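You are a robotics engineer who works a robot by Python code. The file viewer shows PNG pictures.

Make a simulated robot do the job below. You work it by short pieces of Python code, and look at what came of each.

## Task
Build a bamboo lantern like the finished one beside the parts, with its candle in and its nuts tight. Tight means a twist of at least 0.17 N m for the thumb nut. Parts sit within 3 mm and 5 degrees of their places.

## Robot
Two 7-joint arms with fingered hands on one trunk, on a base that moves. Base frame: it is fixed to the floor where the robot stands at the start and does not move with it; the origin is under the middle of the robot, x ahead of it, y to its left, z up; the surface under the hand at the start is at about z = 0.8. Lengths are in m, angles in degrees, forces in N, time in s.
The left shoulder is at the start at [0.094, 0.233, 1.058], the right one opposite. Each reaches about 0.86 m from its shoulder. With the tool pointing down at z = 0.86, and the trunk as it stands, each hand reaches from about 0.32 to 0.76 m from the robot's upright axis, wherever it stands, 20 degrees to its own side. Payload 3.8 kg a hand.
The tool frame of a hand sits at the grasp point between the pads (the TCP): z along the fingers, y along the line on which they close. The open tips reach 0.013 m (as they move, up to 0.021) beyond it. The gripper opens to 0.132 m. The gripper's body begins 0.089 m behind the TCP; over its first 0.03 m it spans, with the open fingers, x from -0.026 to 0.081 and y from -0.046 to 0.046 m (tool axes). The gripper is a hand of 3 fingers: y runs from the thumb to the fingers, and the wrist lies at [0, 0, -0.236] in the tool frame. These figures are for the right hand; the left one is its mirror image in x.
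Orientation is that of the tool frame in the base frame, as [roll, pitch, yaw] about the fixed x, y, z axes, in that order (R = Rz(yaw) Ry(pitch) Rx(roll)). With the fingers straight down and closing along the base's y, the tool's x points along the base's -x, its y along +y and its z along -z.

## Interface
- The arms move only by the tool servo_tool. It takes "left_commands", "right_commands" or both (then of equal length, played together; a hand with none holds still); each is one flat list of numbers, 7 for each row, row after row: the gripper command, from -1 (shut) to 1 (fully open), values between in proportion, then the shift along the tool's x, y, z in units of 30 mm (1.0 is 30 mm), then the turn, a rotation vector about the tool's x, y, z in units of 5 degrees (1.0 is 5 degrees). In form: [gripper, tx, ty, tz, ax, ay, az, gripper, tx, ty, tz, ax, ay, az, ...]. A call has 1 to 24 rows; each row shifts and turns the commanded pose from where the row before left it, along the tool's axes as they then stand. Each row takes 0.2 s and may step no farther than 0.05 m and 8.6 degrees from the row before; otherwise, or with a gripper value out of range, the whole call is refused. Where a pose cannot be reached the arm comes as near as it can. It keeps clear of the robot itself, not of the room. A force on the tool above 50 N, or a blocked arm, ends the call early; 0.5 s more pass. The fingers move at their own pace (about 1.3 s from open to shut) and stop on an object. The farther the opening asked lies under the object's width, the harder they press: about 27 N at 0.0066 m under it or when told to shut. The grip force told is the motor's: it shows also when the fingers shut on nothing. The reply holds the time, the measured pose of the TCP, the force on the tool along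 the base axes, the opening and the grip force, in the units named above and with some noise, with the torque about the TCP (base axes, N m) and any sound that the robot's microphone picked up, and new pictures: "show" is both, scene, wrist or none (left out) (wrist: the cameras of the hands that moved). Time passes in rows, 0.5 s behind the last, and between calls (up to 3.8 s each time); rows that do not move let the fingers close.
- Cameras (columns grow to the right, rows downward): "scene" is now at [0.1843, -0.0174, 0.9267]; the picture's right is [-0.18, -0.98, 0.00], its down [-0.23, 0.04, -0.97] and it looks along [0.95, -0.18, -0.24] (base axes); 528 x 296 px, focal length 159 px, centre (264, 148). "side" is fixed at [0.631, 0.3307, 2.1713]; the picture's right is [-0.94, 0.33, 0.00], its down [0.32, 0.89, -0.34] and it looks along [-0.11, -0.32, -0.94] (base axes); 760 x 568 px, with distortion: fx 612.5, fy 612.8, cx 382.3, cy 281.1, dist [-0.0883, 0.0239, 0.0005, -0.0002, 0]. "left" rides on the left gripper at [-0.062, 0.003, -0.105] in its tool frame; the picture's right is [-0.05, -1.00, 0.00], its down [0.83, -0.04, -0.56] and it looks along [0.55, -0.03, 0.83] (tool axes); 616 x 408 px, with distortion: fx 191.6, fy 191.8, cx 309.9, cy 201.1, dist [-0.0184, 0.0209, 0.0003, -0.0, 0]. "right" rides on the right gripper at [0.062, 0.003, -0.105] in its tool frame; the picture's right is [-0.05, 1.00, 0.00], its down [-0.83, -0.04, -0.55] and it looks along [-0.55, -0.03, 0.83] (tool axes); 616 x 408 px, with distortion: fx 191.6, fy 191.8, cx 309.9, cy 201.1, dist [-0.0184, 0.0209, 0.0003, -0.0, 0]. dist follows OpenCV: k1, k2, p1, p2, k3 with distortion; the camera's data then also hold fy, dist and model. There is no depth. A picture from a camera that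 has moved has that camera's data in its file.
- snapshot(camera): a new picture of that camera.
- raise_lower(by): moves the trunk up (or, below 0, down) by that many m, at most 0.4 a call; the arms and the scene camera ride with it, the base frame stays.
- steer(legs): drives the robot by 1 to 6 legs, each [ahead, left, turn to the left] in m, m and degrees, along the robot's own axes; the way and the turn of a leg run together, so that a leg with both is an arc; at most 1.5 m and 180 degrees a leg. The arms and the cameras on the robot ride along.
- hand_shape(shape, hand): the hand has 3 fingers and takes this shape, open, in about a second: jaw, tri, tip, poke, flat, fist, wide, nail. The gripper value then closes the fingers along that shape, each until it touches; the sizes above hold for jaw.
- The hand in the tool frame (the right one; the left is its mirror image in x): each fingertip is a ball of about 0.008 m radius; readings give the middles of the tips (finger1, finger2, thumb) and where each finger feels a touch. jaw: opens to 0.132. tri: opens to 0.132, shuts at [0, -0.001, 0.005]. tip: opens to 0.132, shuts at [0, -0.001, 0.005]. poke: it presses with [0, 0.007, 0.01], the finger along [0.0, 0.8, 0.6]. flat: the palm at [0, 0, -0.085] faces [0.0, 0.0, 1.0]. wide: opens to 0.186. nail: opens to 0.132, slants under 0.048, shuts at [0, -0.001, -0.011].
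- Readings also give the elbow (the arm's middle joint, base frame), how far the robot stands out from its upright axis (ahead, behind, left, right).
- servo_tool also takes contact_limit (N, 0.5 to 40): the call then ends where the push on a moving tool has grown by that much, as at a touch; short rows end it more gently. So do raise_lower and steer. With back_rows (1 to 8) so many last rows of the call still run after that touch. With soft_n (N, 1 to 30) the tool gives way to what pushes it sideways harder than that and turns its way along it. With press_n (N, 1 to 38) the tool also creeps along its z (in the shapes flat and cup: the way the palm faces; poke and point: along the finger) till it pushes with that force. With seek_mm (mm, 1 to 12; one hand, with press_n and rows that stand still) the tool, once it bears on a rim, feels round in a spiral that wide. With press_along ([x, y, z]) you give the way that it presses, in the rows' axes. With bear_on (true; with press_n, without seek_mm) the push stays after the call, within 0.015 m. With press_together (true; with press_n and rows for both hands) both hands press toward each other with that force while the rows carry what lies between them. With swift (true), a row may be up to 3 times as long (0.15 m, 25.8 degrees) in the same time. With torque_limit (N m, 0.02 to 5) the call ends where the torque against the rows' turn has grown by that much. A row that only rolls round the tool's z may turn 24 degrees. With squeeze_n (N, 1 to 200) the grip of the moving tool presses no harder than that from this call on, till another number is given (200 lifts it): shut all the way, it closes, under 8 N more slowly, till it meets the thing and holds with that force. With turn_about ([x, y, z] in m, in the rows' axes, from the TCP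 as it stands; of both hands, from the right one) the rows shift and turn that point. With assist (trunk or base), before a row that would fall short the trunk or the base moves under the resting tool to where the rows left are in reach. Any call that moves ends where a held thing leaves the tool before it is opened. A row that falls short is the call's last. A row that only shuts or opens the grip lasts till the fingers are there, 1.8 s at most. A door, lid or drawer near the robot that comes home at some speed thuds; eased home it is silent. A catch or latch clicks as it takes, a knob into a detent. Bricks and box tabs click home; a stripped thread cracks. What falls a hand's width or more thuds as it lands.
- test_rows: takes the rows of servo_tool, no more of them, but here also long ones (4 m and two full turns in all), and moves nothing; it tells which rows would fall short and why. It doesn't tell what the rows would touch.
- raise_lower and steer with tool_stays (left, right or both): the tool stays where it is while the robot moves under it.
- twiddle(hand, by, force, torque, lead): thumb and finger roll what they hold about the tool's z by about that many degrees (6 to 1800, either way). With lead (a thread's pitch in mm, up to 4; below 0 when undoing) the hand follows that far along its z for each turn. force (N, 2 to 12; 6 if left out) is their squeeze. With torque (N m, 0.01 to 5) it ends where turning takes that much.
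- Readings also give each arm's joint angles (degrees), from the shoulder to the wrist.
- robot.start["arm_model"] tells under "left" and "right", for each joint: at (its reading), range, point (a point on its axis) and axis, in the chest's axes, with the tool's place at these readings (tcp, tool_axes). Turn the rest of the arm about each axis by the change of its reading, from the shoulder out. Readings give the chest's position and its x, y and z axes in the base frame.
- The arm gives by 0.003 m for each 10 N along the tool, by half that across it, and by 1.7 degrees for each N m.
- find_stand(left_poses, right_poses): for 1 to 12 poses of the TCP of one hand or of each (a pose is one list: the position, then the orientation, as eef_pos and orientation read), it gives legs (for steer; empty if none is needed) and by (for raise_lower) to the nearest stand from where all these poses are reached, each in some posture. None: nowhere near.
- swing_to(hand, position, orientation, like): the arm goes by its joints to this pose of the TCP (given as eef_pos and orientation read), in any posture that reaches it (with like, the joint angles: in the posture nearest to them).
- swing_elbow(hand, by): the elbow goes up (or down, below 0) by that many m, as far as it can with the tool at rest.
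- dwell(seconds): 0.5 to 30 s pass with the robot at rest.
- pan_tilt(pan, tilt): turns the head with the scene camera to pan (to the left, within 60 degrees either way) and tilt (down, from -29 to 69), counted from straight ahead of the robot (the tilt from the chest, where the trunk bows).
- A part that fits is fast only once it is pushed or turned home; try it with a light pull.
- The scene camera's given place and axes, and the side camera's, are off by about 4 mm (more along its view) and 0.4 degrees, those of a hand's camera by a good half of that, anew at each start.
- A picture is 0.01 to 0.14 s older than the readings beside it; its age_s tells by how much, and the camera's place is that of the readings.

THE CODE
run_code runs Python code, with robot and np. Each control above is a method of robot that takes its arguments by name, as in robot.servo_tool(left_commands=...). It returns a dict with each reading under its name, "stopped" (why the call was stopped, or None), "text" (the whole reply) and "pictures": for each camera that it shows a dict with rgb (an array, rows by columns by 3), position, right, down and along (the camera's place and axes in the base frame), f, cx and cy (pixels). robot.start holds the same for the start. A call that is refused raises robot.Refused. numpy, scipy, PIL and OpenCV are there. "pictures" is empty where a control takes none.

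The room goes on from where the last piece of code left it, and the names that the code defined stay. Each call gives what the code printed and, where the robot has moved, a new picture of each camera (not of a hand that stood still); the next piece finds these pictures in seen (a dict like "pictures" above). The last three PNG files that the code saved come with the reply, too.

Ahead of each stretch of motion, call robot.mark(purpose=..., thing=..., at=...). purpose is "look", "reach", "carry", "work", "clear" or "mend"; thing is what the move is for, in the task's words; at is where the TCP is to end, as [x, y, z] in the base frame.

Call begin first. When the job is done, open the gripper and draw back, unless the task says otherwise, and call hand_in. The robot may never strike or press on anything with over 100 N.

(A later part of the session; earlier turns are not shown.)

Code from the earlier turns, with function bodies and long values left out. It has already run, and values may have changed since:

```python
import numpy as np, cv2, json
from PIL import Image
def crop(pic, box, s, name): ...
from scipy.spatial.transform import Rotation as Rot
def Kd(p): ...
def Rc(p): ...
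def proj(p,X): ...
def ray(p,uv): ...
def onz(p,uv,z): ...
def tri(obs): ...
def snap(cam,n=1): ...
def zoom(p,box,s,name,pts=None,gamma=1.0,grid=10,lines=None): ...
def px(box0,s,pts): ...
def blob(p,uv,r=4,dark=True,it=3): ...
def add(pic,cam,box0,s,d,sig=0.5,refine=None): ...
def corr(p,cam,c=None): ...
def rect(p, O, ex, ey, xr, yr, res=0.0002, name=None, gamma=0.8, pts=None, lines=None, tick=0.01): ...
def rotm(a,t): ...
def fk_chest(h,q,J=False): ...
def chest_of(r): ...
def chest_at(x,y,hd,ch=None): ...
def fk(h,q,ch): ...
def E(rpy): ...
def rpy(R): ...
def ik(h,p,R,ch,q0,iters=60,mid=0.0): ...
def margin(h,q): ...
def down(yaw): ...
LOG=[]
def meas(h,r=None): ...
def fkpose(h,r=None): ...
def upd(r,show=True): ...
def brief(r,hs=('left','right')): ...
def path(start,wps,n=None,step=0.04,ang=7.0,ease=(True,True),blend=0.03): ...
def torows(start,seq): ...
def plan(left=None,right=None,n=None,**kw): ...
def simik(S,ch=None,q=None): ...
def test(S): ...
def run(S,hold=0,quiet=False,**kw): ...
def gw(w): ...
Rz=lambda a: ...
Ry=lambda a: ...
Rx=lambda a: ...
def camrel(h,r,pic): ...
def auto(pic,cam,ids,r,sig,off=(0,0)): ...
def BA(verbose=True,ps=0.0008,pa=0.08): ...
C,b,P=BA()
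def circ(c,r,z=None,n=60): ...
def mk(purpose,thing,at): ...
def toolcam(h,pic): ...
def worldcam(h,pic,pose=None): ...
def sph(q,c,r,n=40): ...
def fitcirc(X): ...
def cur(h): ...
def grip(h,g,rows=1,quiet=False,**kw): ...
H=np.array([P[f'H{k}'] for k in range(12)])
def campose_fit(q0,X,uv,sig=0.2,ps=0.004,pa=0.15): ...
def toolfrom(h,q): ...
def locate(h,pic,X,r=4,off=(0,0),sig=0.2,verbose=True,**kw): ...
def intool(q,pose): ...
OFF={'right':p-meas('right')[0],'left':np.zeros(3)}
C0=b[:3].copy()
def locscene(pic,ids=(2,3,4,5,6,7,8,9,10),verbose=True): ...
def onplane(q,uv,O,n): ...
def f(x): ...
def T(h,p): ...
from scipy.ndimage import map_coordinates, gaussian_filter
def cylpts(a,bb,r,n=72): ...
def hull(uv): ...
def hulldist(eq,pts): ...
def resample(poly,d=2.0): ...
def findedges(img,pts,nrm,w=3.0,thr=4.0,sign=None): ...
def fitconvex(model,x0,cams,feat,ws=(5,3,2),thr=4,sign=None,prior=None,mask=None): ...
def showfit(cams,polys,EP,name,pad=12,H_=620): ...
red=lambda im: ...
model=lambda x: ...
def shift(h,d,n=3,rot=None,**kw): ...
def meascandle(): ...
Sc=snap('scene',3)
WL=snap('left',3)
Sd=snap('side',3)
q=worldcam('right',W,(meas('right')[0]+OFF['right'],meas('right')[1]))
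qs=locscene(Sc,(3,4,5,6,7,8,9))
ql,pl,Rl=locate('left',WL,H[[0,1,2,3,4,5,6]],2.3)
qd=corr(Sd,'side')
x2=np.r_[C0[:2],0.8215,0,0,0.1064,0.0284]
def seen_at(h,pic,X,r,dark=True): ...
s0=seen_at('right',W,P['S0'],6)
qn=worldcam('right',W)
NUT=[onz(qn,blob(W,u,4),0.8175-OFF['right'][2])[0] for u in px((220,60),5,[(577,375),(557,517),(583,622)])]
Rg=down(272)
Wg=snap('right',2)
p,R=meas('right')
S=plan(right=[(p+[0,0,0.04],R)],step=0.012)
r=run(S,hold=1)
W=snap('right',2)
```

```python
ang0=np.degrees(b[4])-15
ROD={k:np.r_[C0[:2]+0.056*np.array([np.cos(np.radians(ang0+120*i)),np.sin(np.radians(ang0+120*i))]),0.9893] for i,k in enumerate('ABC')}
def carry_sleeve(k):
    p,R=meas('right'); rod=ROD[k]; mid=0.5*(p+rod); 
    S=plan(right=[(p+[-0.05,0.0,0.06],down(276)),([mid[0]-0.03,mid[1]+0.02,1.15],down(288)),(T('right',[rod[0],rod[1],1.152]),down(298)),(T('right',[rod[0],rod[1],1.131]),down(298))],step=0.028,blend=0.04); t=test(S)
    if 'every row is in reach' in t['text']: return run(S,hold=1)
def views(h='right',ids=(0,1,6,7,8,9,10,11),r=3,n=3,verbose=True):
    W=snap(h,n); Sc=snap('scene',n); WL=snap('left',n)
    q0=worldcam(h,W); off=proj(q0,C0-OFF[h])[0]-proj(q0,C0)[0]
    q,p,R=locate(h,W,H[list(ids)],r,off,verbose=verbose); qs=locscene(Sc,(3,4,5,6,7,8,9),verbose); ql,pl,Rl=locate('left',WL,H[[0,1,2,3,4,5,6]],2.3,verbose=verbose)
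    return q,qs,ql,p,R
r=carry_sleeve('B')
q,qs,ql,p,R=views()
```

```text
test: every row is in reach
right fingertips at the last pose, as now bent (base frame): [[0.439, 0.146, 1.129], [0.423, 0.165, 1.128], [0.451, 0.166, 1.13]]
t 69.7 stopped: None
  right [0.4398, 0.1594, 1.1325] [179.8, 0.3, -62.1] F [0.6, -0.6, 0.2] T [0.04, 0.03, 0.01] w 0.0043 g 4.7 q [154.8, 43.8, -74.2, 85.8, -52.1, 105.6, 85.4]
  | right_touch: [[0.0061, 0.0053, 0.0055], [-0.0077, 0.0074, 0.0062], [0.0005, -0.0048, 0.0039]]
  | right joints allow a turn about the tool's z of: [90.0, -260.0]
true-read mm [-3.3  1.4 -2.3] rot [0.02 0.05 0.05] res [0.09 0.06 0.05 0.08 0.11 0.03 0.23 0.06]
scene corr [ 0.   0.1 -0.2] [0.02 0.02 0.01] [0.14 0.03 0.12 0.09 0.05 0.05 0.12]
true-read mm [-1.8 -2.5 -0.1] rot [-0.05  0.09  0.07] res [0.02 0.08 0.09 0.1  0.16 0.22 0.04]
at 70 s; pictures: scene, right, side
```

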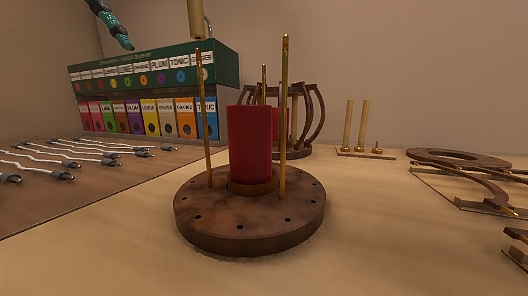

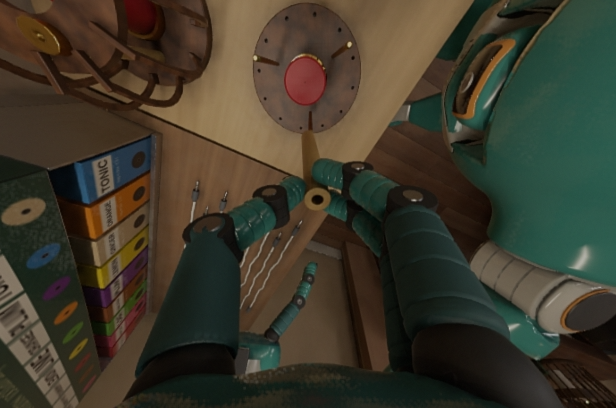

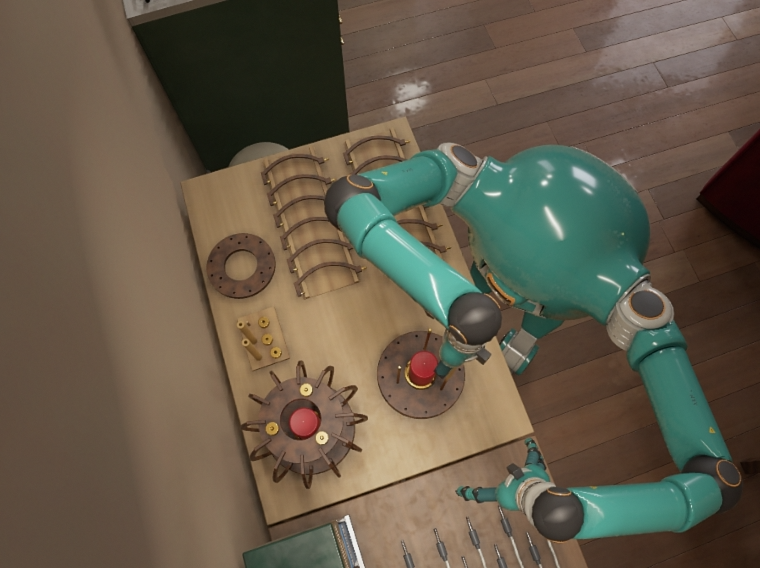

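```python
ident=lambda im:im
smodel=lambda x:cylpts(x[:3],x[:3]+0.14*np.array([x[3],x[4],1]),0.008,36)
rmodel=lambda x:cylpts([x[0],x[1],x[2]-0.05],x[:3],0.003,24)
def fitsleeve(q,qs,ql,p,R,k,name='a.png'):
    top=onz(q,blob(q,proj(q,p+R@[-0.001,0.003,-0.009])[0],8,it=6),(p+R@[0,0,-0.009])[2])[0]
    x0=np.r_[top[:2],top[2]-0.14,0,0]
    pr=lambda x:(x[:3]+0.14*np.array([x[3],x[4],1])-top)/np.array([1e-4,1e-4,3e-4])
    x,EP,s=fitconvex(smodel,x0,[q,qs,ql],ident,(4,2.5,1.5),4,None,pr,mask=lambda j,e:(e[:,1]<157) if j==0 else np.ones(len(e),bool))
    print('sleeve bottom - rod top mm',((x[:3]-ROD[k])*1e3).round(2),'tilt',np.degrees(x[3:5]).round(2))
    ims=[]
    for c,e in zip((q,qs,ql),EP):
        u=proj(c,ROD[k]+[0,0,0.012])[0]; w=22 if c is q else 32
        polys=[hull(proj(c,smodel(x)))[0],hull(proj(c,rmodel(ROD[k])))[0]]
        ims.append(zoom(c,(round(u[0])-w,round(u[1])-w,round(u[0])+w,round(u[1])+w),550/(2*w),None,e,0.7,0,[np.r_[pp,pp[:1]] for pp in polys])[:549])
    Image.fromarray(np.hstack(ims)).save(name); return x
x=fitsleeve(q,qs,ql,p,R,'B')
ims=[]
for c in (q,qs,ql):
    u=proj(c,ROD['B']+[0,0,0.012])[0]; w=22 if c is q else 32
    ims.append(zoom(c,(round(u[0])-w,round(u[1])-w,round(u[0])+w,round(u[1])+w),550/(2*w),None,None,0.7,0)[:549])
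Image.fromarray(np.hstack(ims)).save('b.png')
```

```text
sleeve bottom - rod top mm [ 3.52  0.65 11.  ] tilt [-2.2  -1.67]
at 70 s; pictures: a.png, b.png
```

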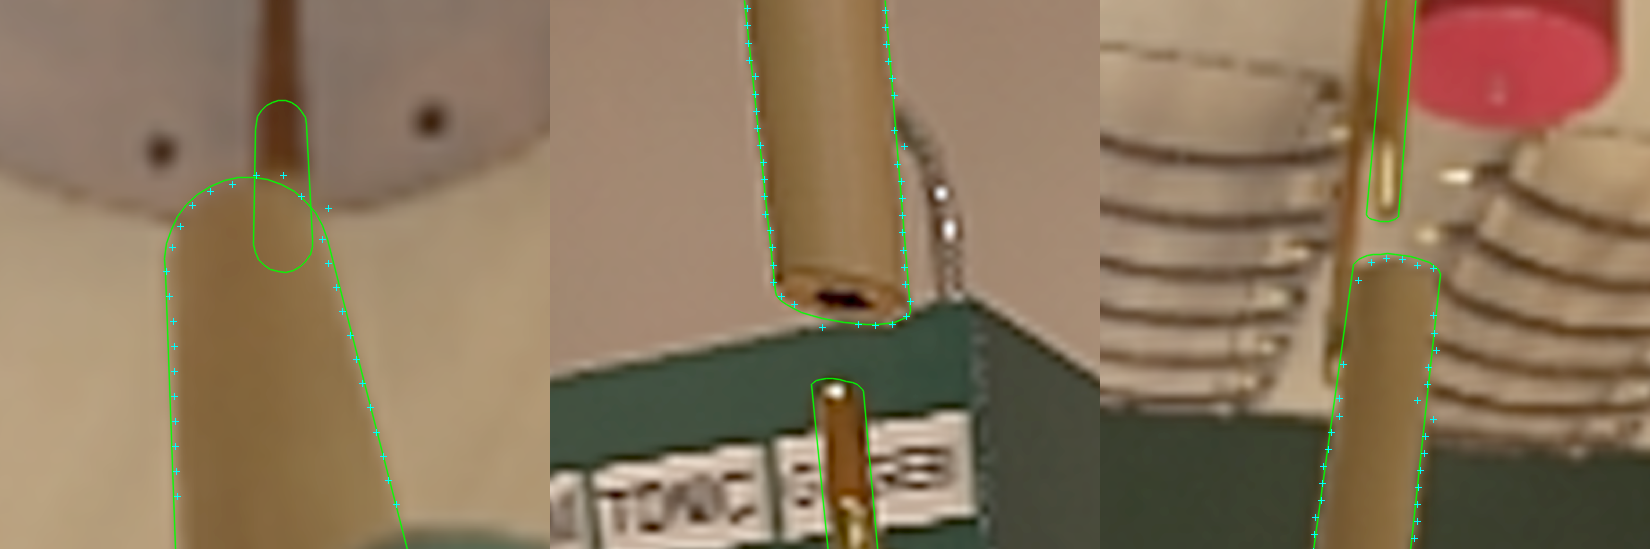

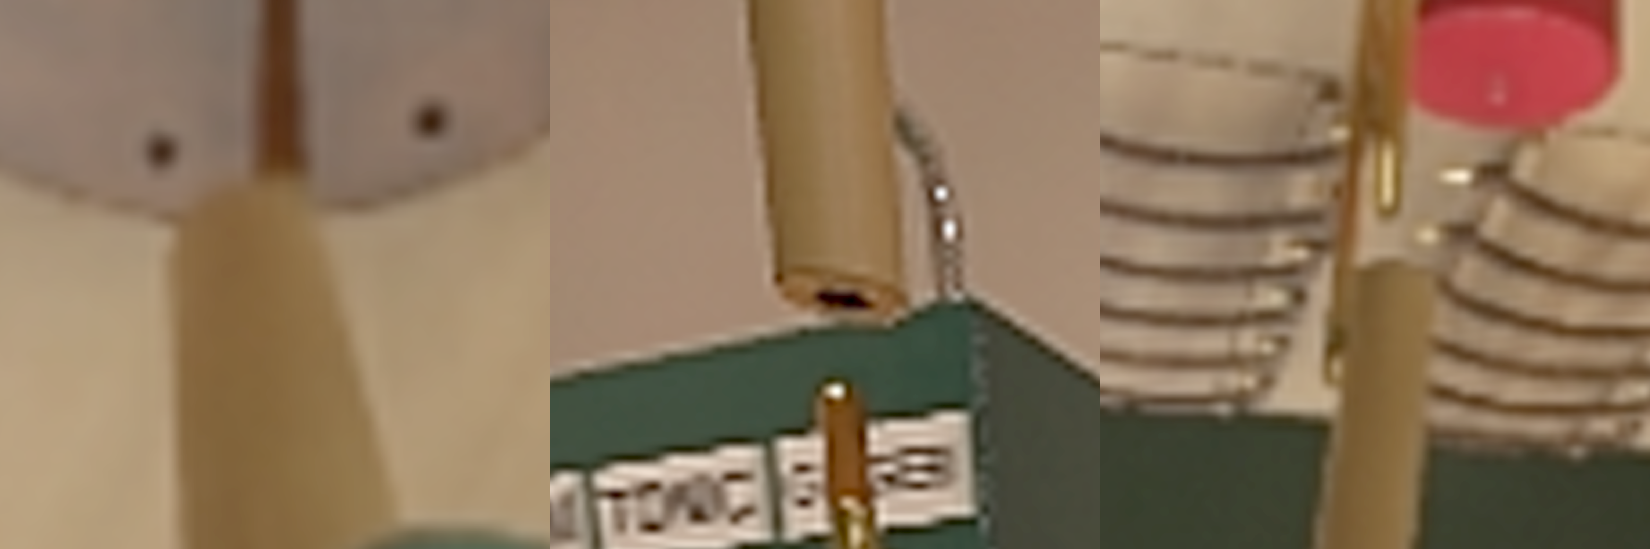

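```python
def align(a,bb):
    a=np.array(a,float)/np.linalg.norm(a); bb=np.array(bb,float)/np.linalg.norm(bb); v=np.cross(a,bb); n=np.linalg.norm(v)
    return np.eye(3) if n<1e-9 else rotm(v,np.arctan2(n,a@bb))
def moveobj(h,ptrue,Xcur,Xdes,Rd=np.eye(3),n=4,**kw):
    d=np.array(Xdes)+Rd@(ptrue-Xcur)-ptrue
    return shift(h,d,n,Rd,**kw)
r=moveobj('right',p,x[:3],ROD['B']+[0,0,0.003],align([x[3],x[4],1],[0,0,1]),4,hold=1)
q,qs,ql,p,R=views(verbose=False); x=fitsleeve(q,qs,ql,p,R,'B')
```

```text
t 70.9 stopped: None
  right [0.4404, 0.1633, 1.125] [177.2, -0.2, -62.1] F [0.4, 0.6, -0.1] T [0.0, -0.01, -0.04] w 0.0043 g 4.7 q [153.4, 42.6, -74.7, 83.9, -51.2, 106.3, 84.5]
  | right_touch: [[0.007, 0.0053, 0.0053], [-0.008, 0.0072, 0.007], [0.0002, -0.005, 0.0037]]
  | right joints allow a turn about the tool's z of: [100.0, -260.0]
sleeve bottom - rod top mm [ 0.12 -0.05  2.27] tilt [-0.03 -0.08]
at 71 s; pictures: scene, right, side, a.png
```

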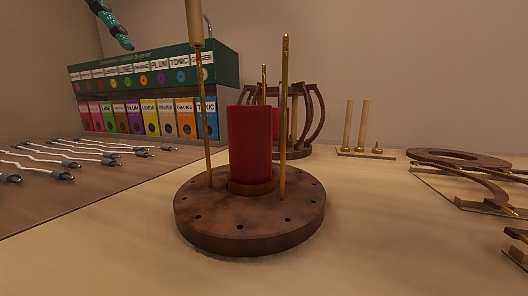

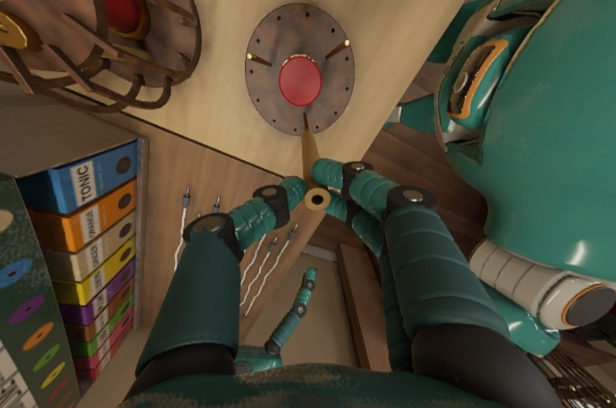

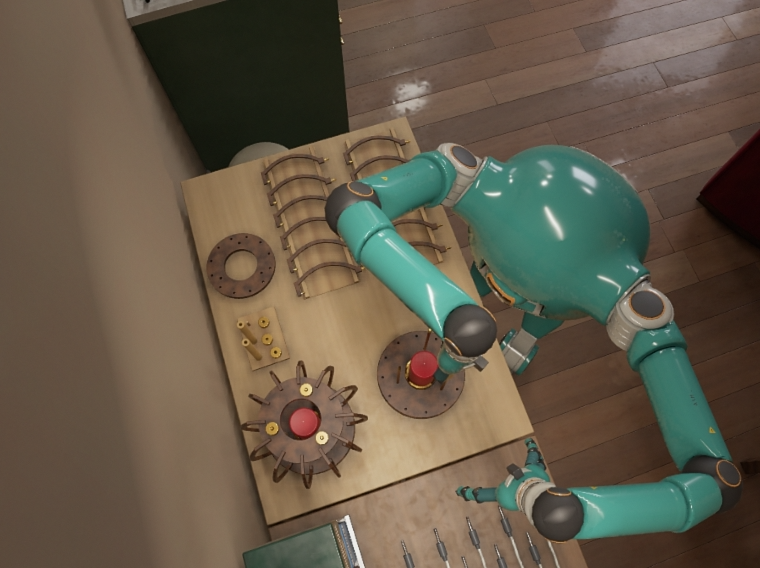

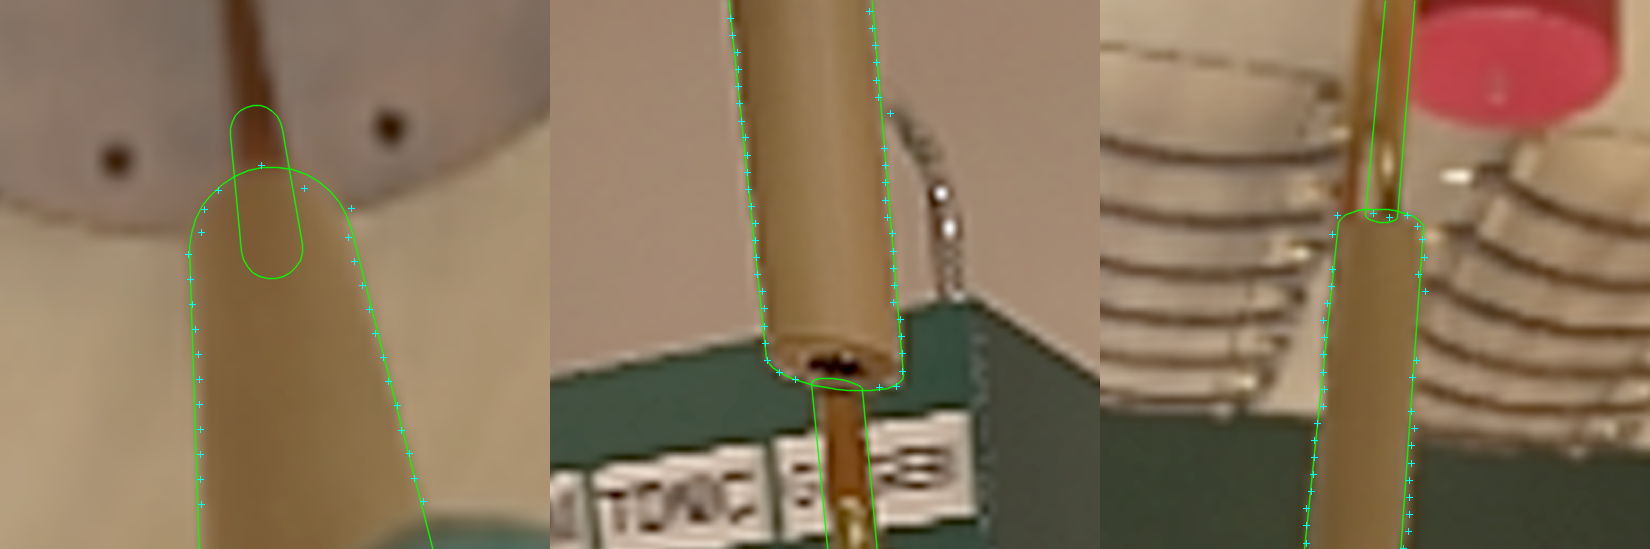

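```python
def slide_sleeve(x):
    pm,Rm=meas('right'); D=x[2]-C0[2]
    S={'right':[(pm+[0,0,-d],Rm,-1) for d in (0.002,0.005,0.008,0.012,0.017)]}
    r=run(S,contact_limit=2.5)
    if r['stopped']: return r
    S={'right':[(pm+[0,0,-d],Rm,-1) for d in np.linspace(0.017,D-0.008,13)[1:]]}
    r=run(S,quiet=True)
    if r['stopped']: brief(r,['right']); return r
    S={'right':[(pm+[0,0,-d],Rm,-1) for d in np.linspace(D-0.008,D+0.002,5)[1:]]}
    r=run(S,contact_limit=2.5); print('went down',pm[2]-meas('right')[0][2],'of',D); return r
r=slide_sleeve(x)
zoom(snap('scene',3),(165,25,340,265),4,'a.png',gamma=0.7)
```

```text
t 72.3 stopped: None
  right [0.4406, 0.1619, 1.109] [177.2, -0.2, -62.1] F [1.1, -0.7, 0.0] T [-0.02, 0.04, -0.03] w 0.0043 g 5.0 q [152.1, 43.2, -74.9, 86.9, -52.0, 104.2, 85.6]
  | right_touch: [[0.0058, 0.0048, 0.0048], [-0.0089, 0.0062, 0.0058], [-0.0004, -0.0044, 0.0048]]
  | right joints allow a turn about the tool's z of: [100.0, -260.0]
t 76.4 stopped: None
  right [0.4401, 0.1624, 0.9545] [177.2, -0.2, -62.1] F [-0.4, -0.8, 2.2] T [-0.01, 0.05, 0.0] w 0.0047 g 5.1 q [140.5, 44.5, -82.5, 105.1, -62.8, 86.4, 91.7]
  | right_touch: [[0.0061, 0.0051, 0.0047], [-0.0077, 0.0072, 0.0053], [-0.0003, -0.0053, 0.0031]]
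  | right joints allow a turn about the tool's z of: [100.0, -270.0]
went down 0.17049999999999998 of 0.16809195288898482
at 76 s; pictures: scene, right, side, a.png
```

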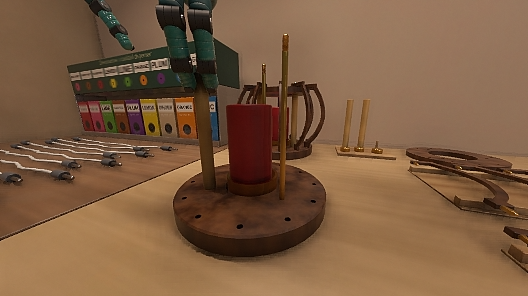

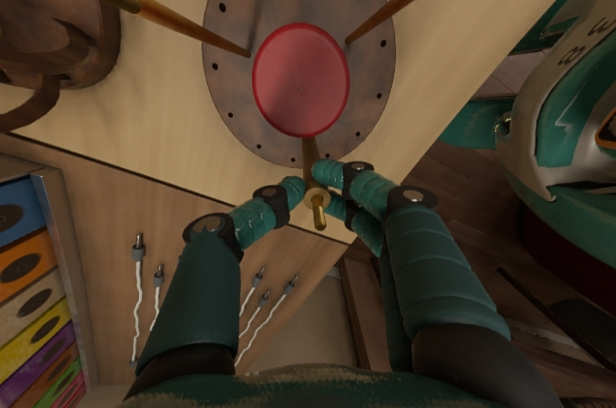

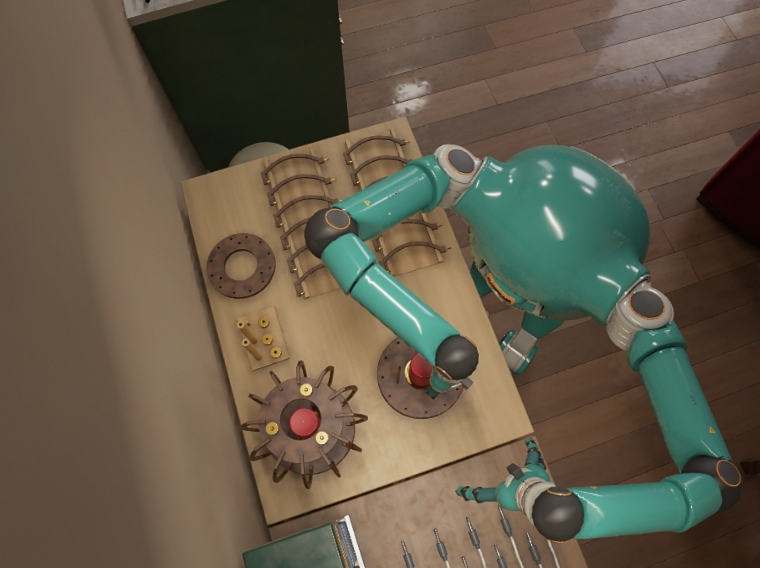

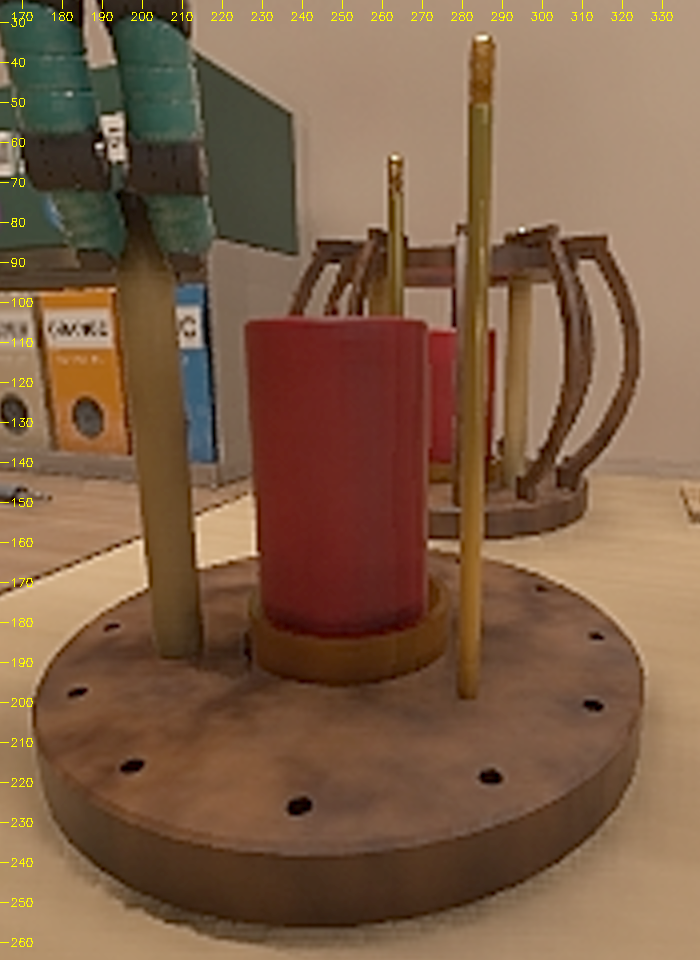

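```python
def fetch_sleeve(k,name,rodk):
    p,R=meas('right'); mk('clear','sleeve on its rod',p+[0,0,0.07])
    grip('right',gw(0.03),quiet=True)
    X=P[k]+[-0.001,0.0003,0]; mk('reach',name,X+[0,0,-0.009])
    S=plan(right=[(np.r_[p[:2],1.04],down(296),gw(0.03)),(T('right',[0.72,X[1]+0.03,1.035]),down(278),gw(0.03)),(T('right',[X[0]+0.002,X[1],0.98]),down(272),gw(0.03))],step=0.032,blend=0.03); t=test(S)
    assert 'every row is in reach' in t['text']
    r=run(S,hold=1); assert not r['stopped']
    W=snap('right',3); s0=seen_at('right',W,X,6); print('off plan',s0+OFF['right']-X); assert np.linalg.norm(s0+OFF['right']-X)<0.005
    Rg=down(272)
    r=run(plan(right=[(s0+[0,0,-0.009]-0.0025*Rg[:,1]-0.0005*Rg[:,0],Rg,gw(0.026))],step=0.016),hold=1)
    W=snap('right',2); e=Rg.T@(onz(worldcam('right',W),blob(W,proj(worldcam('right',W),s0)[0],8,it=6),s0[2])[0]-meas('right')[0]); print('sleeve top in tool',e)
    assert abs(e[0])<0.002 and abs(e[1]-0.0025)<0.0025
    r=grip('right',-1,squeeze_n=7)
    mk('carry',name,[ROD[rodk][0],ROD[rodk][1],0.955])
    p,R=meas('right'); r=run(plan(right=[(p+[0,0,0.038],R)],step=0.012,ease=(True,False))); assert not r['stopped']
    assert r['right_finger_force']>2
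fetch_sleeve('S1','second sleeve','A')
r=carry_sleeve('A')
q,qs,ql,p,R=views(ids=(2,3,4,5,6,7,8,9,10)); x=fitsleeve(q,qs,ql,p,R,'A')
```

```text
test: every row is in reach
right fingertips at the last pose, as now bent (base frame): [[0.778, -0.098, 0.977], [0.777, -0.074, 0.976], [0.825, -0.085, 0.978]]
t 82.1 stopped: None
  right [0.8003, -0.0867, 0.9808] [180.0, -0.1, -87.8] F [0.7, 0.3, -0.6] T [0.01, 0.02, 0.02] w 0.0289 g 0.0 q [128.6, 79.2, -85.6, 71.6, -75.0, 99.8, 48.9]
  | right joints allow a turn about the tool's z of: [120.0, -220.0]
off plan [-0.0003  0.0001  0.    ]
t 83.5 stopped: None
  right [0.8011, -0.0857, 0.9424] [180.0, -0.2, -88.2] F [1.2, -0.3, -0.3] T [0.0, -0.02, 0.01] w 0.026 g 0.1 q [124.4, 80.2, -86.0, 75.1, -75.5, 94.9, 50.5]
  | right joints allow a turn about the tool's z of: [120.0, -220.0]
sleeve top in tool [-0.0001  0.0025 -0.0084]
t 84.8 stopped: None
  right [0.801, -0.0857, 0.9425] [180.0, -0.2, -88.2] F [0.4, 0.1, -0.5] T [-0.01, 0.0, 0.02] w 0.005 g 4.3 q [124.4, 80.2, -85.9, 75.1, -75.5, 94.9, 50.5]
  | left_mean force: [0.14, 0.15, 0.02]
  | right_mean force: [-0.11, 0.05, 0.19]
  | right_touch: [[0.0049, 0.0029, 0.0058], [-0.0082, 0.0056, 0.0052], [-0.0015, -0.007, 0.0042]]
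  | right joints allow a turn about the tool's z of: [120.0, -220.0]
  tips [[0.0122, 0.0061, 0.0065], [-0.012, 0.0117, 0.0053], [-0.0002, -0.0153, 0.0049]]
t 86.3 stopped: None
  right [0.8004, -0.0866, 0.9811] [-179.9, -0.2, -88.2] F [0.3, -0.5, -0.8] T [0.05, 0.03, -0.01] w 0.0055 g 5.0 q [128.0, 79.2, -84.4, 71.7, -75.5, 100.2, 49.6]
  | right_touch: [[0.0057, 0.0028, 0.0052], [-0.0082, 0.0069, 0.0053], [-0.002, -0.0061, 0.004]]
  | right joints allow a turn about the tool's z of: [120.0, -220.0]
  test: every row is in reach
right fingertips at the last pose, as now bent (base frame): [[0.525, 0.101, 1.128], [0.508, 0.119, 1.127], [0.536, 0.121, 1.129]]
t 90.3 stopped: None
  right [0.5251, 0.1138, 1.1339] [180.0, 0.3, -62.2] F [-0.1, 0.1, -0.6] T [-0.02, -0.03, 0.0] w 0.0068 g 4.7 q [151.3, 54.2, -75.9, 85.5, -55.7, 109.3, 73.8]
  | right_touch: [[0.0045, 0.0029, 0.0038], [-0.0082, 0.0062, 0.0058], [-0.0012, -0.006, 0.0041]]
  | right joints allow a turn about the tool's z of: [110.0, -250.0]
true-read mm [-3.1  1.8 -3.5] rot [-0.02  0.04  0.07] res [3.25 1.09 2.99 0.12 0.14 0.09 0.16 0.11 0.05]
scene corr [ 0.   0.  -0.2] [0.   0.01 0.01] [0.15 0.09 0.24 0.05 0.12 0.02 0.17]
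true-read mm [-1.6 -2.6 -0.2] rot [-0.06  0.1   0.09] res [0.04 0.12 0.08 0.04 0.09 0.23 0.01]
sleeve bottom - rod top mm [ 2.14 -4.62 12.2 ] tilt [-0.88  1.92]
at 90 s; pictures: scene, right, side, a.png
```

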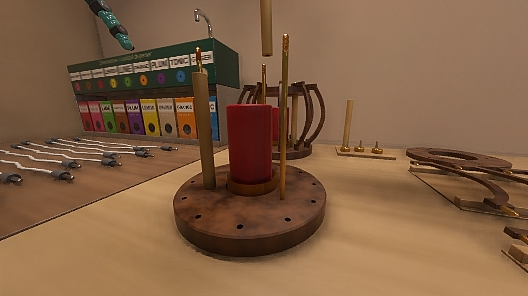

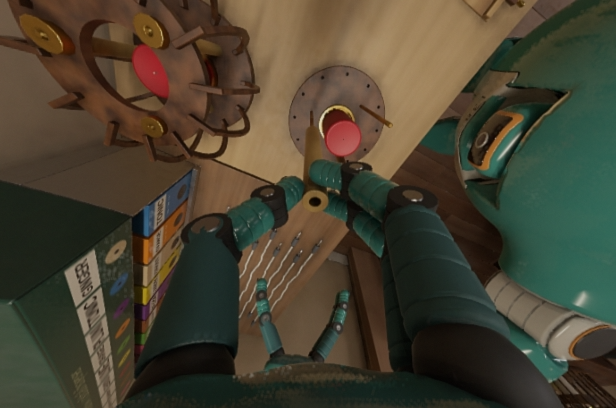

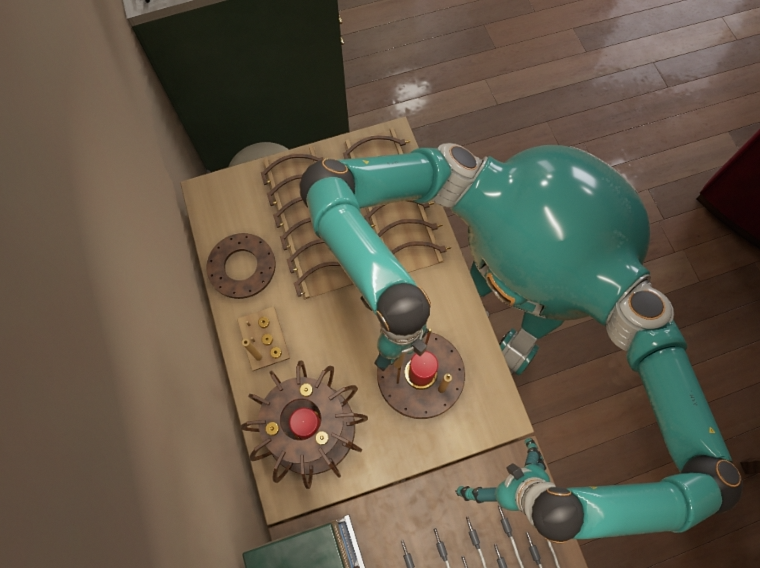

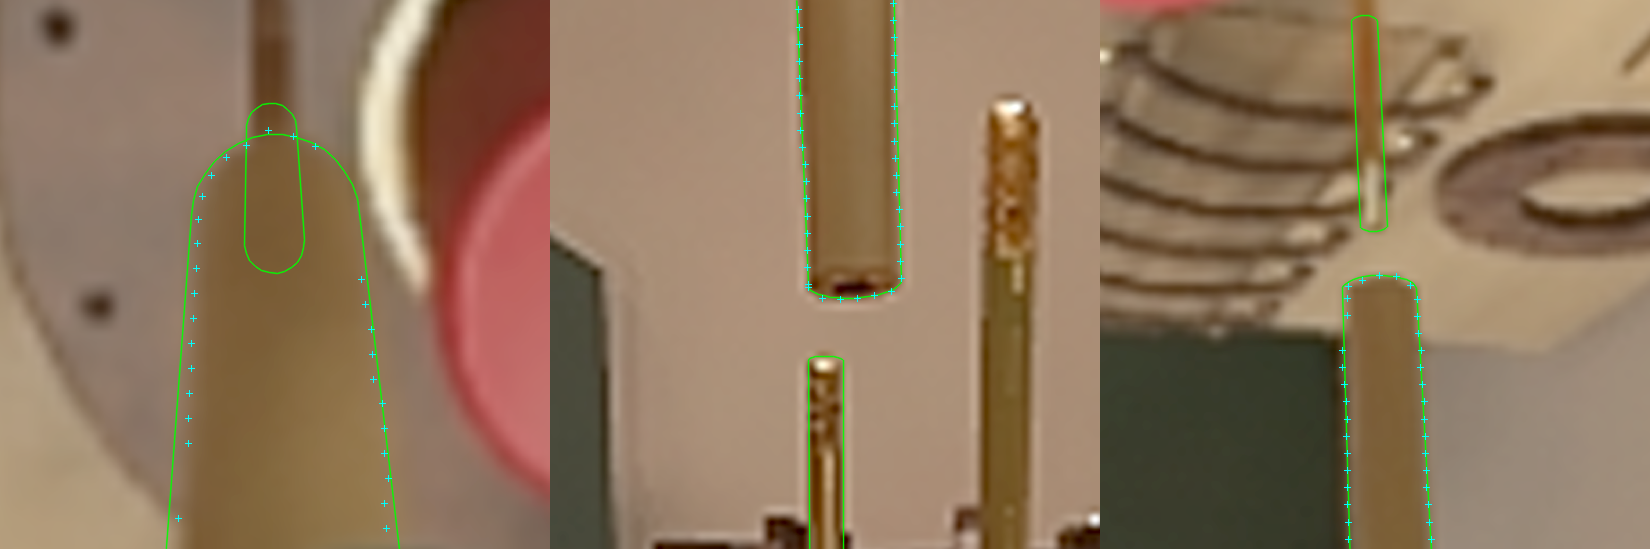

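```python
def blobq(p,uv,r):
    """blob with a quality: contrast of the dark spot against its ring"""
    u=blob(p,uv,r,it=6); g=cv2.cvtColor(p['rgb'],cv2.COLOR_RGB2GRAY).astype(float); t=np.linspace(0,2*np.pi,16,endpoint=False)
    ring=map_coordinates(g,[u[1]+(r+0.5)*np.sin(t),u[0]+(r+0.5)*np.cos(t)],order=1,mode='nearest'); c=map_coordinates(g,[[u[1]],[u[0]]],order=1,mode='nearest')[0]
    m=np.median(ring); return u,(m-c)/max(m,1),np.std(ring)/max(m-c,1)
def robustpose(q0,X,rad=0.003,ps=0.004,pa=0.15,tol=0.55,shift0=np.zeros(3)):
    X=np.array(X); q=dict(q0); q['position']=q0['position']+shift0; hgt,wid=q0['rgb'].shape[:2]
    for it in range(2):
        U=proj(q,X); dep=(X-q['position'])@q['along']; rs=np.clip(q['f']*rad/np.maximum(dep,0.02)*(1+0.35*np.linalg.norm(U-[q['cx'],q['cy']],axis=1)/q['f'])+1.0,2.2,14)
        K=[];UV=[]
        for i in range(len(X)):
            if dep[i]<0.02 or not(rs[i]<U[i,0]<wid-rs[i] and rs[i]<U[i,1]<hgt-rs[i]): continue
            u,c,sd=blobq(q0,U[i],rs[i])
            if c>0.15 and sd<0.45 and np.linalg.norm(u-U[i])<rs[i]+1: K.append(i); UV.append(u)
        K=np.array(K); UV=np.array(UV)
        while True:
            q,res,d=campose_fit(q0,X[K],UV,0.2,ps,pa); e=np.linalg.norm(res,axis=1)
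            if e.max()<tol or len(K)<=3: break
            keep=e<e.max(); K=K[keep]; UV=UV[keep]
    return q,K,e
def loc(h,pic,X=None,verbose=True,**kw):
    q0=worldcam(h,pic); q,K,e=robustpose(q0,H if X is None else X,shift0=OFF[h],**kw)
    p,R=toolfrom(h,q); pm,Rm=meas(h)
    if verbose: print(' ',h,'true-read',((p-pm)*1e3).round(1),np.degrees(Rot.from_matrix(R@Rm.T).as_rotvec()).round(2),'n',len(K),'maxres',e.max().round(2))
    return q,p,R
OFF['left']=np.array([-0.0017,-0.0025,-0.0002]); OFF['right']=np.array([-0.0031,0.0015,-0.0024])
def views(n=3,verbose=True,X=None):
    W=snap('right',n); Sc=snap('scene',n); WL=snap('left',n)
    q,p,R=loc('right',W,X,verbose); qs,K,e=robustpose(corr(Sc,'scene'),H[2:11],ps=0.0007,pa=0.08); ql,pl,Rl=loc('left',WL,X,False)
    return q,qs,ql,p,R
q,qs,ql,p,R=views(); x=fitsleeve(q,qs,ql,p,R,'A')
def place_sleeve(k,x,p):
    for i in range(3):
        r=moveobj('right',p,x[:3],ROD[k]+[0,0,0.003 if i==0 else 0.002],align([x[3],x[4],1],[0,0,1]),4 if i==0 else 2,hold=1,quiet=True)
        q,qs,ql,p,R=views(); x=fitsleeve(q,qs,ql,p,R,k)
        if np.linalg.norm((x[:3]-ROD[k])[:2])<0.0008: return slide_sleeve(x)
r=place_sleeve('A',x,p)
```

```text
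right true-read [-2.9  1.6 -2.8] [0.02 0.05 0.06] n 9 maxres 0.21
sleeve bottom - rod top mm [ 2.02 -4.61 12.05] tilt [-0.79  1.85]
  right true-read [-2.8  0.7 -1.2] [ 0.01  0.04 -0.02] n 10 maxres 0.22
sleeve bottom - rod top mm [ 0.95 -0.79  3.24] tilt [-0.32  0.23]
  right true-read [-2.5  2.  -4.4] [0.02 0.05 0.06] n 11 maxres 0.31
sleeve bottom - rod top mm [0.27 7.95 0.64] tilt [-0.12 -3.65]
  right true-read [-2.9  1.2 -2.8] [0.03 0.01 0.14] n 9 maxres 0.23
sleeve bottom - rod top mm [-2.16  1.56  2.75] tilt [-0.03 -0.32]
at 93 s; pictures: scene, right, side, a.png
```

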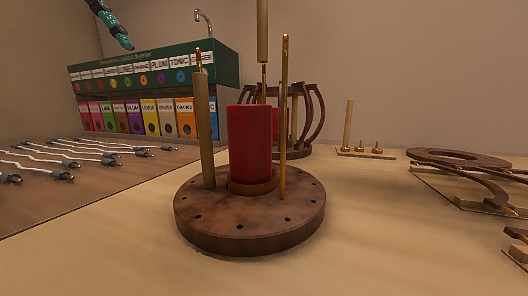

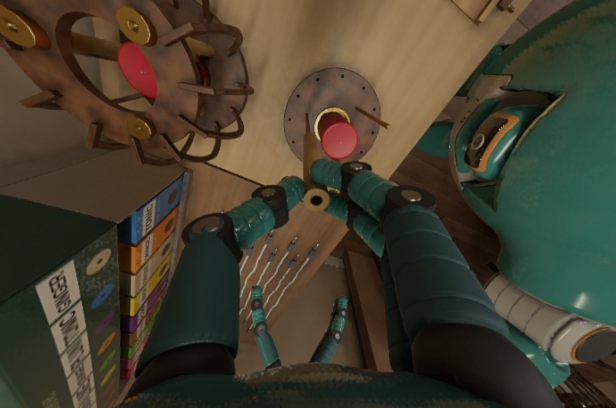

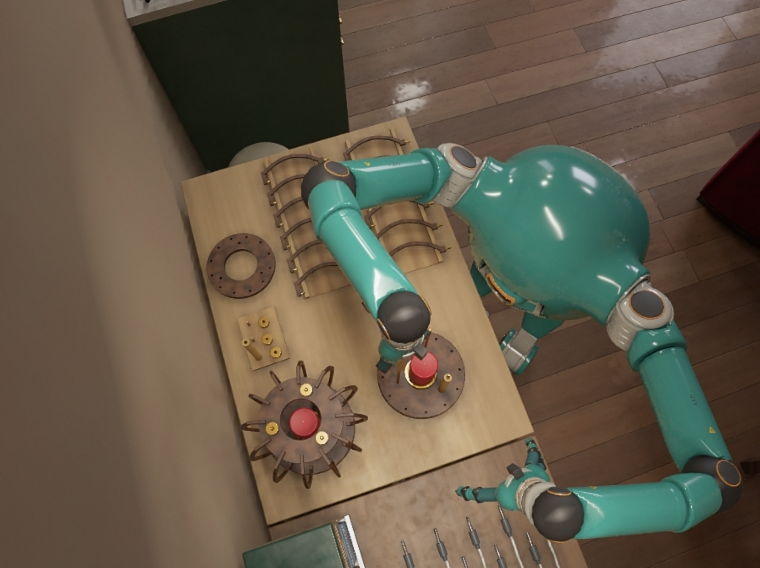

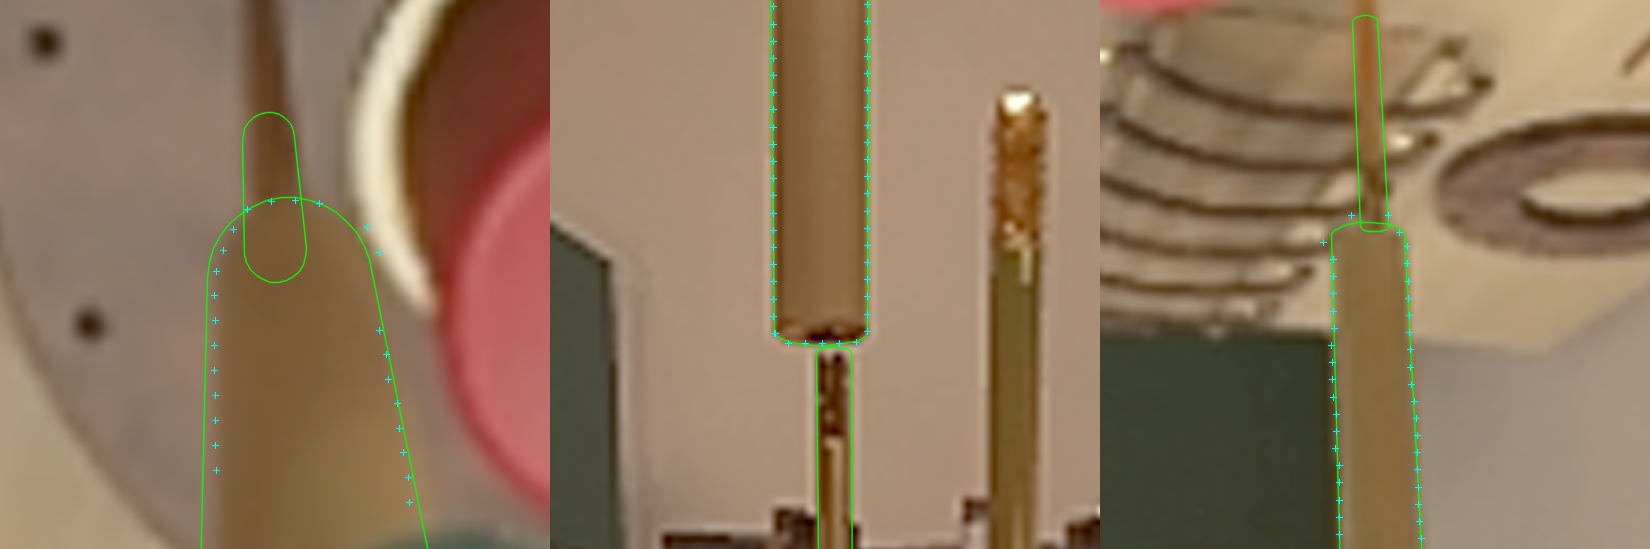

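```python
for r in LOG[-4:]:
    print(r['clock'],r['right_eef_pos'],r['right_orientation'],r['right_gripper_width'],r['right_finger_force'],r['right_ft_force'],r['right_fingertips'],r['chest position'],r['right_joint angles'])
W=snap('right',3); zoom(W,(270,130,370,240),8,'a.png',gamma=0.7)
q,qs,ql,p,R=views(); x=fitsleeve(q,qs,ql,p,R,'A','b.png')
```

```text
90.3 [0.5251, 0.1138, 1.1339] [180.0, 0.3, -62.2] 0.0068 4.7 [-0.1, 0.1, -0.6] [[0.0114, 0.0064, 0.004], [-0.0114, 0.012, 0.0051], [0.0, -0.0128, 0.0034]] [0.1435, -0.0289, 1.0505] [151.3, 54.2, -75.9, 85.5, -55.7, 109.3, 73.8]
91.4 [0.5246, 0.1149, 1.1229] [-179.7, 2.1, -61.8] 0.0068 4.8 [0.0, 0.1, 0.2] [[0.0114, 0.0064, 0.004], [-0.0114, 0.012, 0.0051], [0.0, -0.0128, 0.0034]] [0.1437, -0.0292, 1.0505] [149.9, 55.7, -75.3, 88.0, -55.9, 106.8, 74.2]
92.2 [0.5249, 0.114, 1.1252] [-179.7, 2.7, -61.9] 0.0058 4.9 [-0.2, -0.4, 0.6] [[0.0123, 0.0073, 0.005], [-0.0114, 0.012, 0.0051], [0.0001, -0.0123, 0.0037]] [0.1436, -0.0291, 1.0505] [149.7, 56.1, -75.1, 88.4, -55.9, 106.3, 74.3]
93.0 [0.5227, 0.116, 1.125] [178.4, -0.6, -62.0] 0.0057 4.6 [0.8, -0.3, -0.4] [[0.0123, 0.0073, 0.005], [-0.0114, 0.012, 0.0051], [0.0001, -0.0123, 0.0037]] [0.1435, -0.029, 1.0505] [151.4, 53.4, -77.9, 85.1, -54.5, 108.8, 73.2]
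  right true-read [-2.9  1.2 -2.8] [0.03 0.01 0.14] n 9 maxres 0.23
sleeve bottom - rod top mm [-2.19  1.55 -1.73] tilt [ 0.02 -0.31]
at 93 s; pictures: a.png, b.png
```

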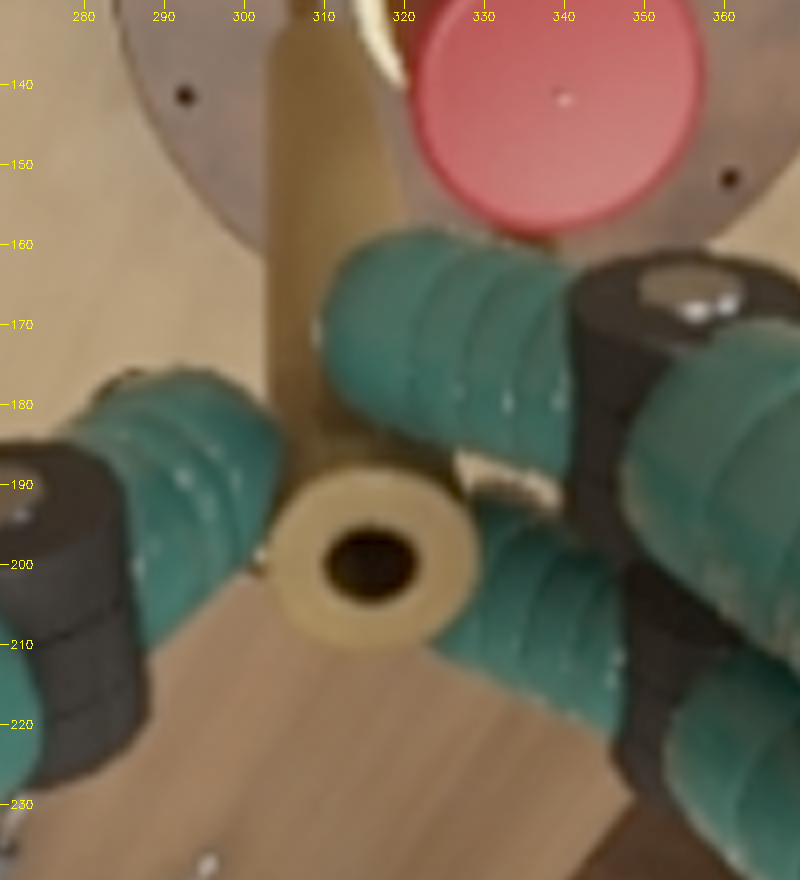

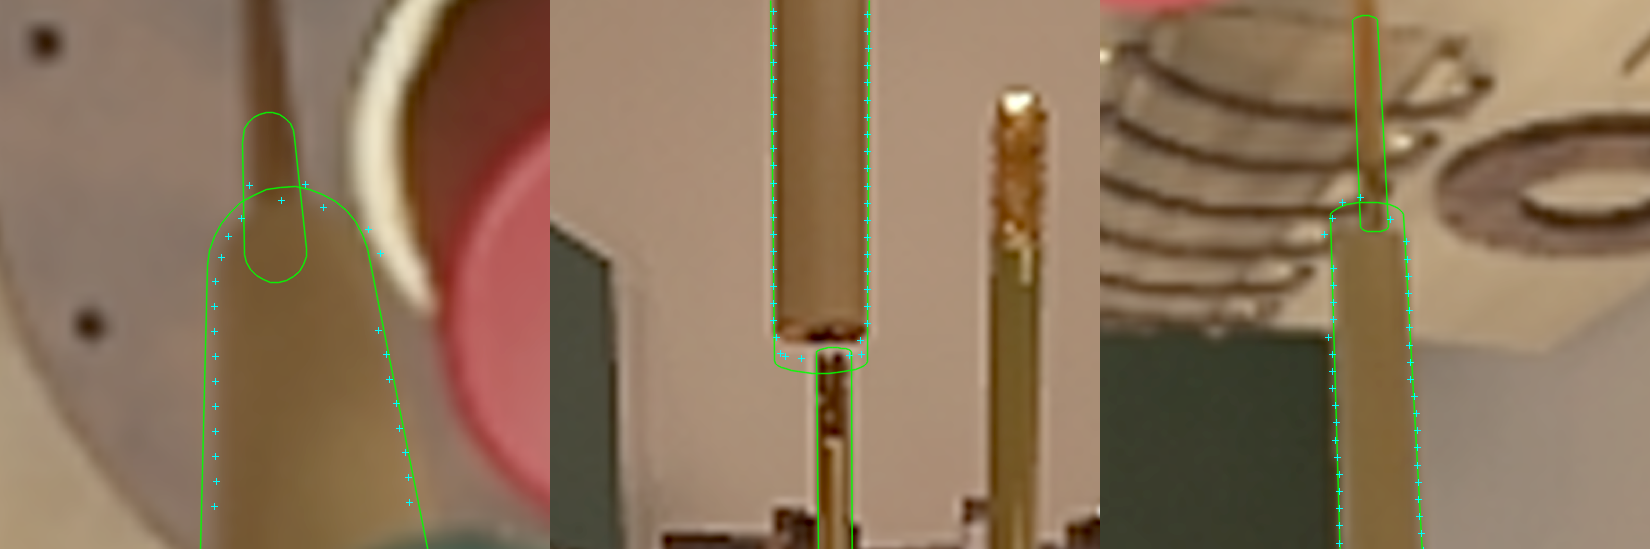

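```python
def fitsleeve(q,qs,ql,p,R,k,name='a.png',z0=None):
    top=onz(q,blob(q,proj(q,p+R@[-0.001,0.003,-0.009])[0],8,it=6),(p+R@[0,0,-0.009])[2])[0]
    best=None
    for d in ([0,0],[0.004,0],[-0.004,0],[0,0.004],[0,-0.004]):
        x0=np.r_[top[:2]+d,top[2]-0.14,-np.array(d)/0.14]
        pr=lambda x:(x[:3]+0.14*np.array([x[3],x[4],1])-top)/np.array([2e-4,2e-4,1e-4])
        x,EP,s=fitconvex(smodel,x0,[q,qs,ql],ident,(3,2,1.5),4,None,pr,mask=lambda j,e:(e[:,1]<157) if j==0 else np.ones(len(e),bool))
        sc=(np.abs(s.fun)<1.3).sum()
        if best is None or sc>best[0]: best=(sc,x,EP)
    sc,x,EP=best
    print('sleeve bottom - rod top mm',((x[:3]-ROD[k])*1e3).round(2),'tilt',np.degrees(x[3:5]).round(2),sc)
    ims=[]
    for c,e in zip((q,qs,ql),EP):
        u=proj(c,ROD[k]+[0,0,0.012])[0]; w=22 if c is q else 32
        polys=[hull(proj(c,smodel(x)))[0],hull(proj(c,rmodel(ROD[k])))[0]]
        ims.append(zoom(c,(round(u[0])-w,round(u[1])-w,round(u[0])+w,round(u[1])+w),550/(2*w),None,e,0.7,0,[np.r_[pp,pp[:1]] for pp in polys])[:549])
    Image.fromarray(np.hstack(ims)).save(name); return x
r=shift('right',[0.0022,-0.0015,0],3,hold=1)
q,qs,ql,p,R=views(); x=fitsleeve(q,qs,ql,p,R,'A')
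if np.linalg.norm((x[:3]-ROD['A'])[:2])<0.001: r=slide_sleeve(x)
```

```text
t 93.9 stopped: None
  right [0.5278, 0.1127, 1.1246] [178.5, -0.6, -61.8] F [0.7, 0.6, -0.9] T [0.0, -0.03, 0.0] w 0.0057 g 5.0 q [151.4, 54.0, -77.8, 85.3, -54.6, 109.0, 72.9]
  | right_touch: [[0.0052, 0.004, 0.0047], [-0.008, 0.0069, 0.0049], [-0.0007, -0.0059, 0.0041]]
  | right joints allow a turn about the tool's z of: [110.0, -250.0]
  right true-read [-5.1  1.6 -1.7] [-0.01  0.06 -0.04] n 9 maxres 0.22
sleeve bottom - rod top mm [ 0.89 -1.89  3.78] tilt [-0.26 -0.09] 125
at 94 s; pictures: scene, right, side, a.png
```

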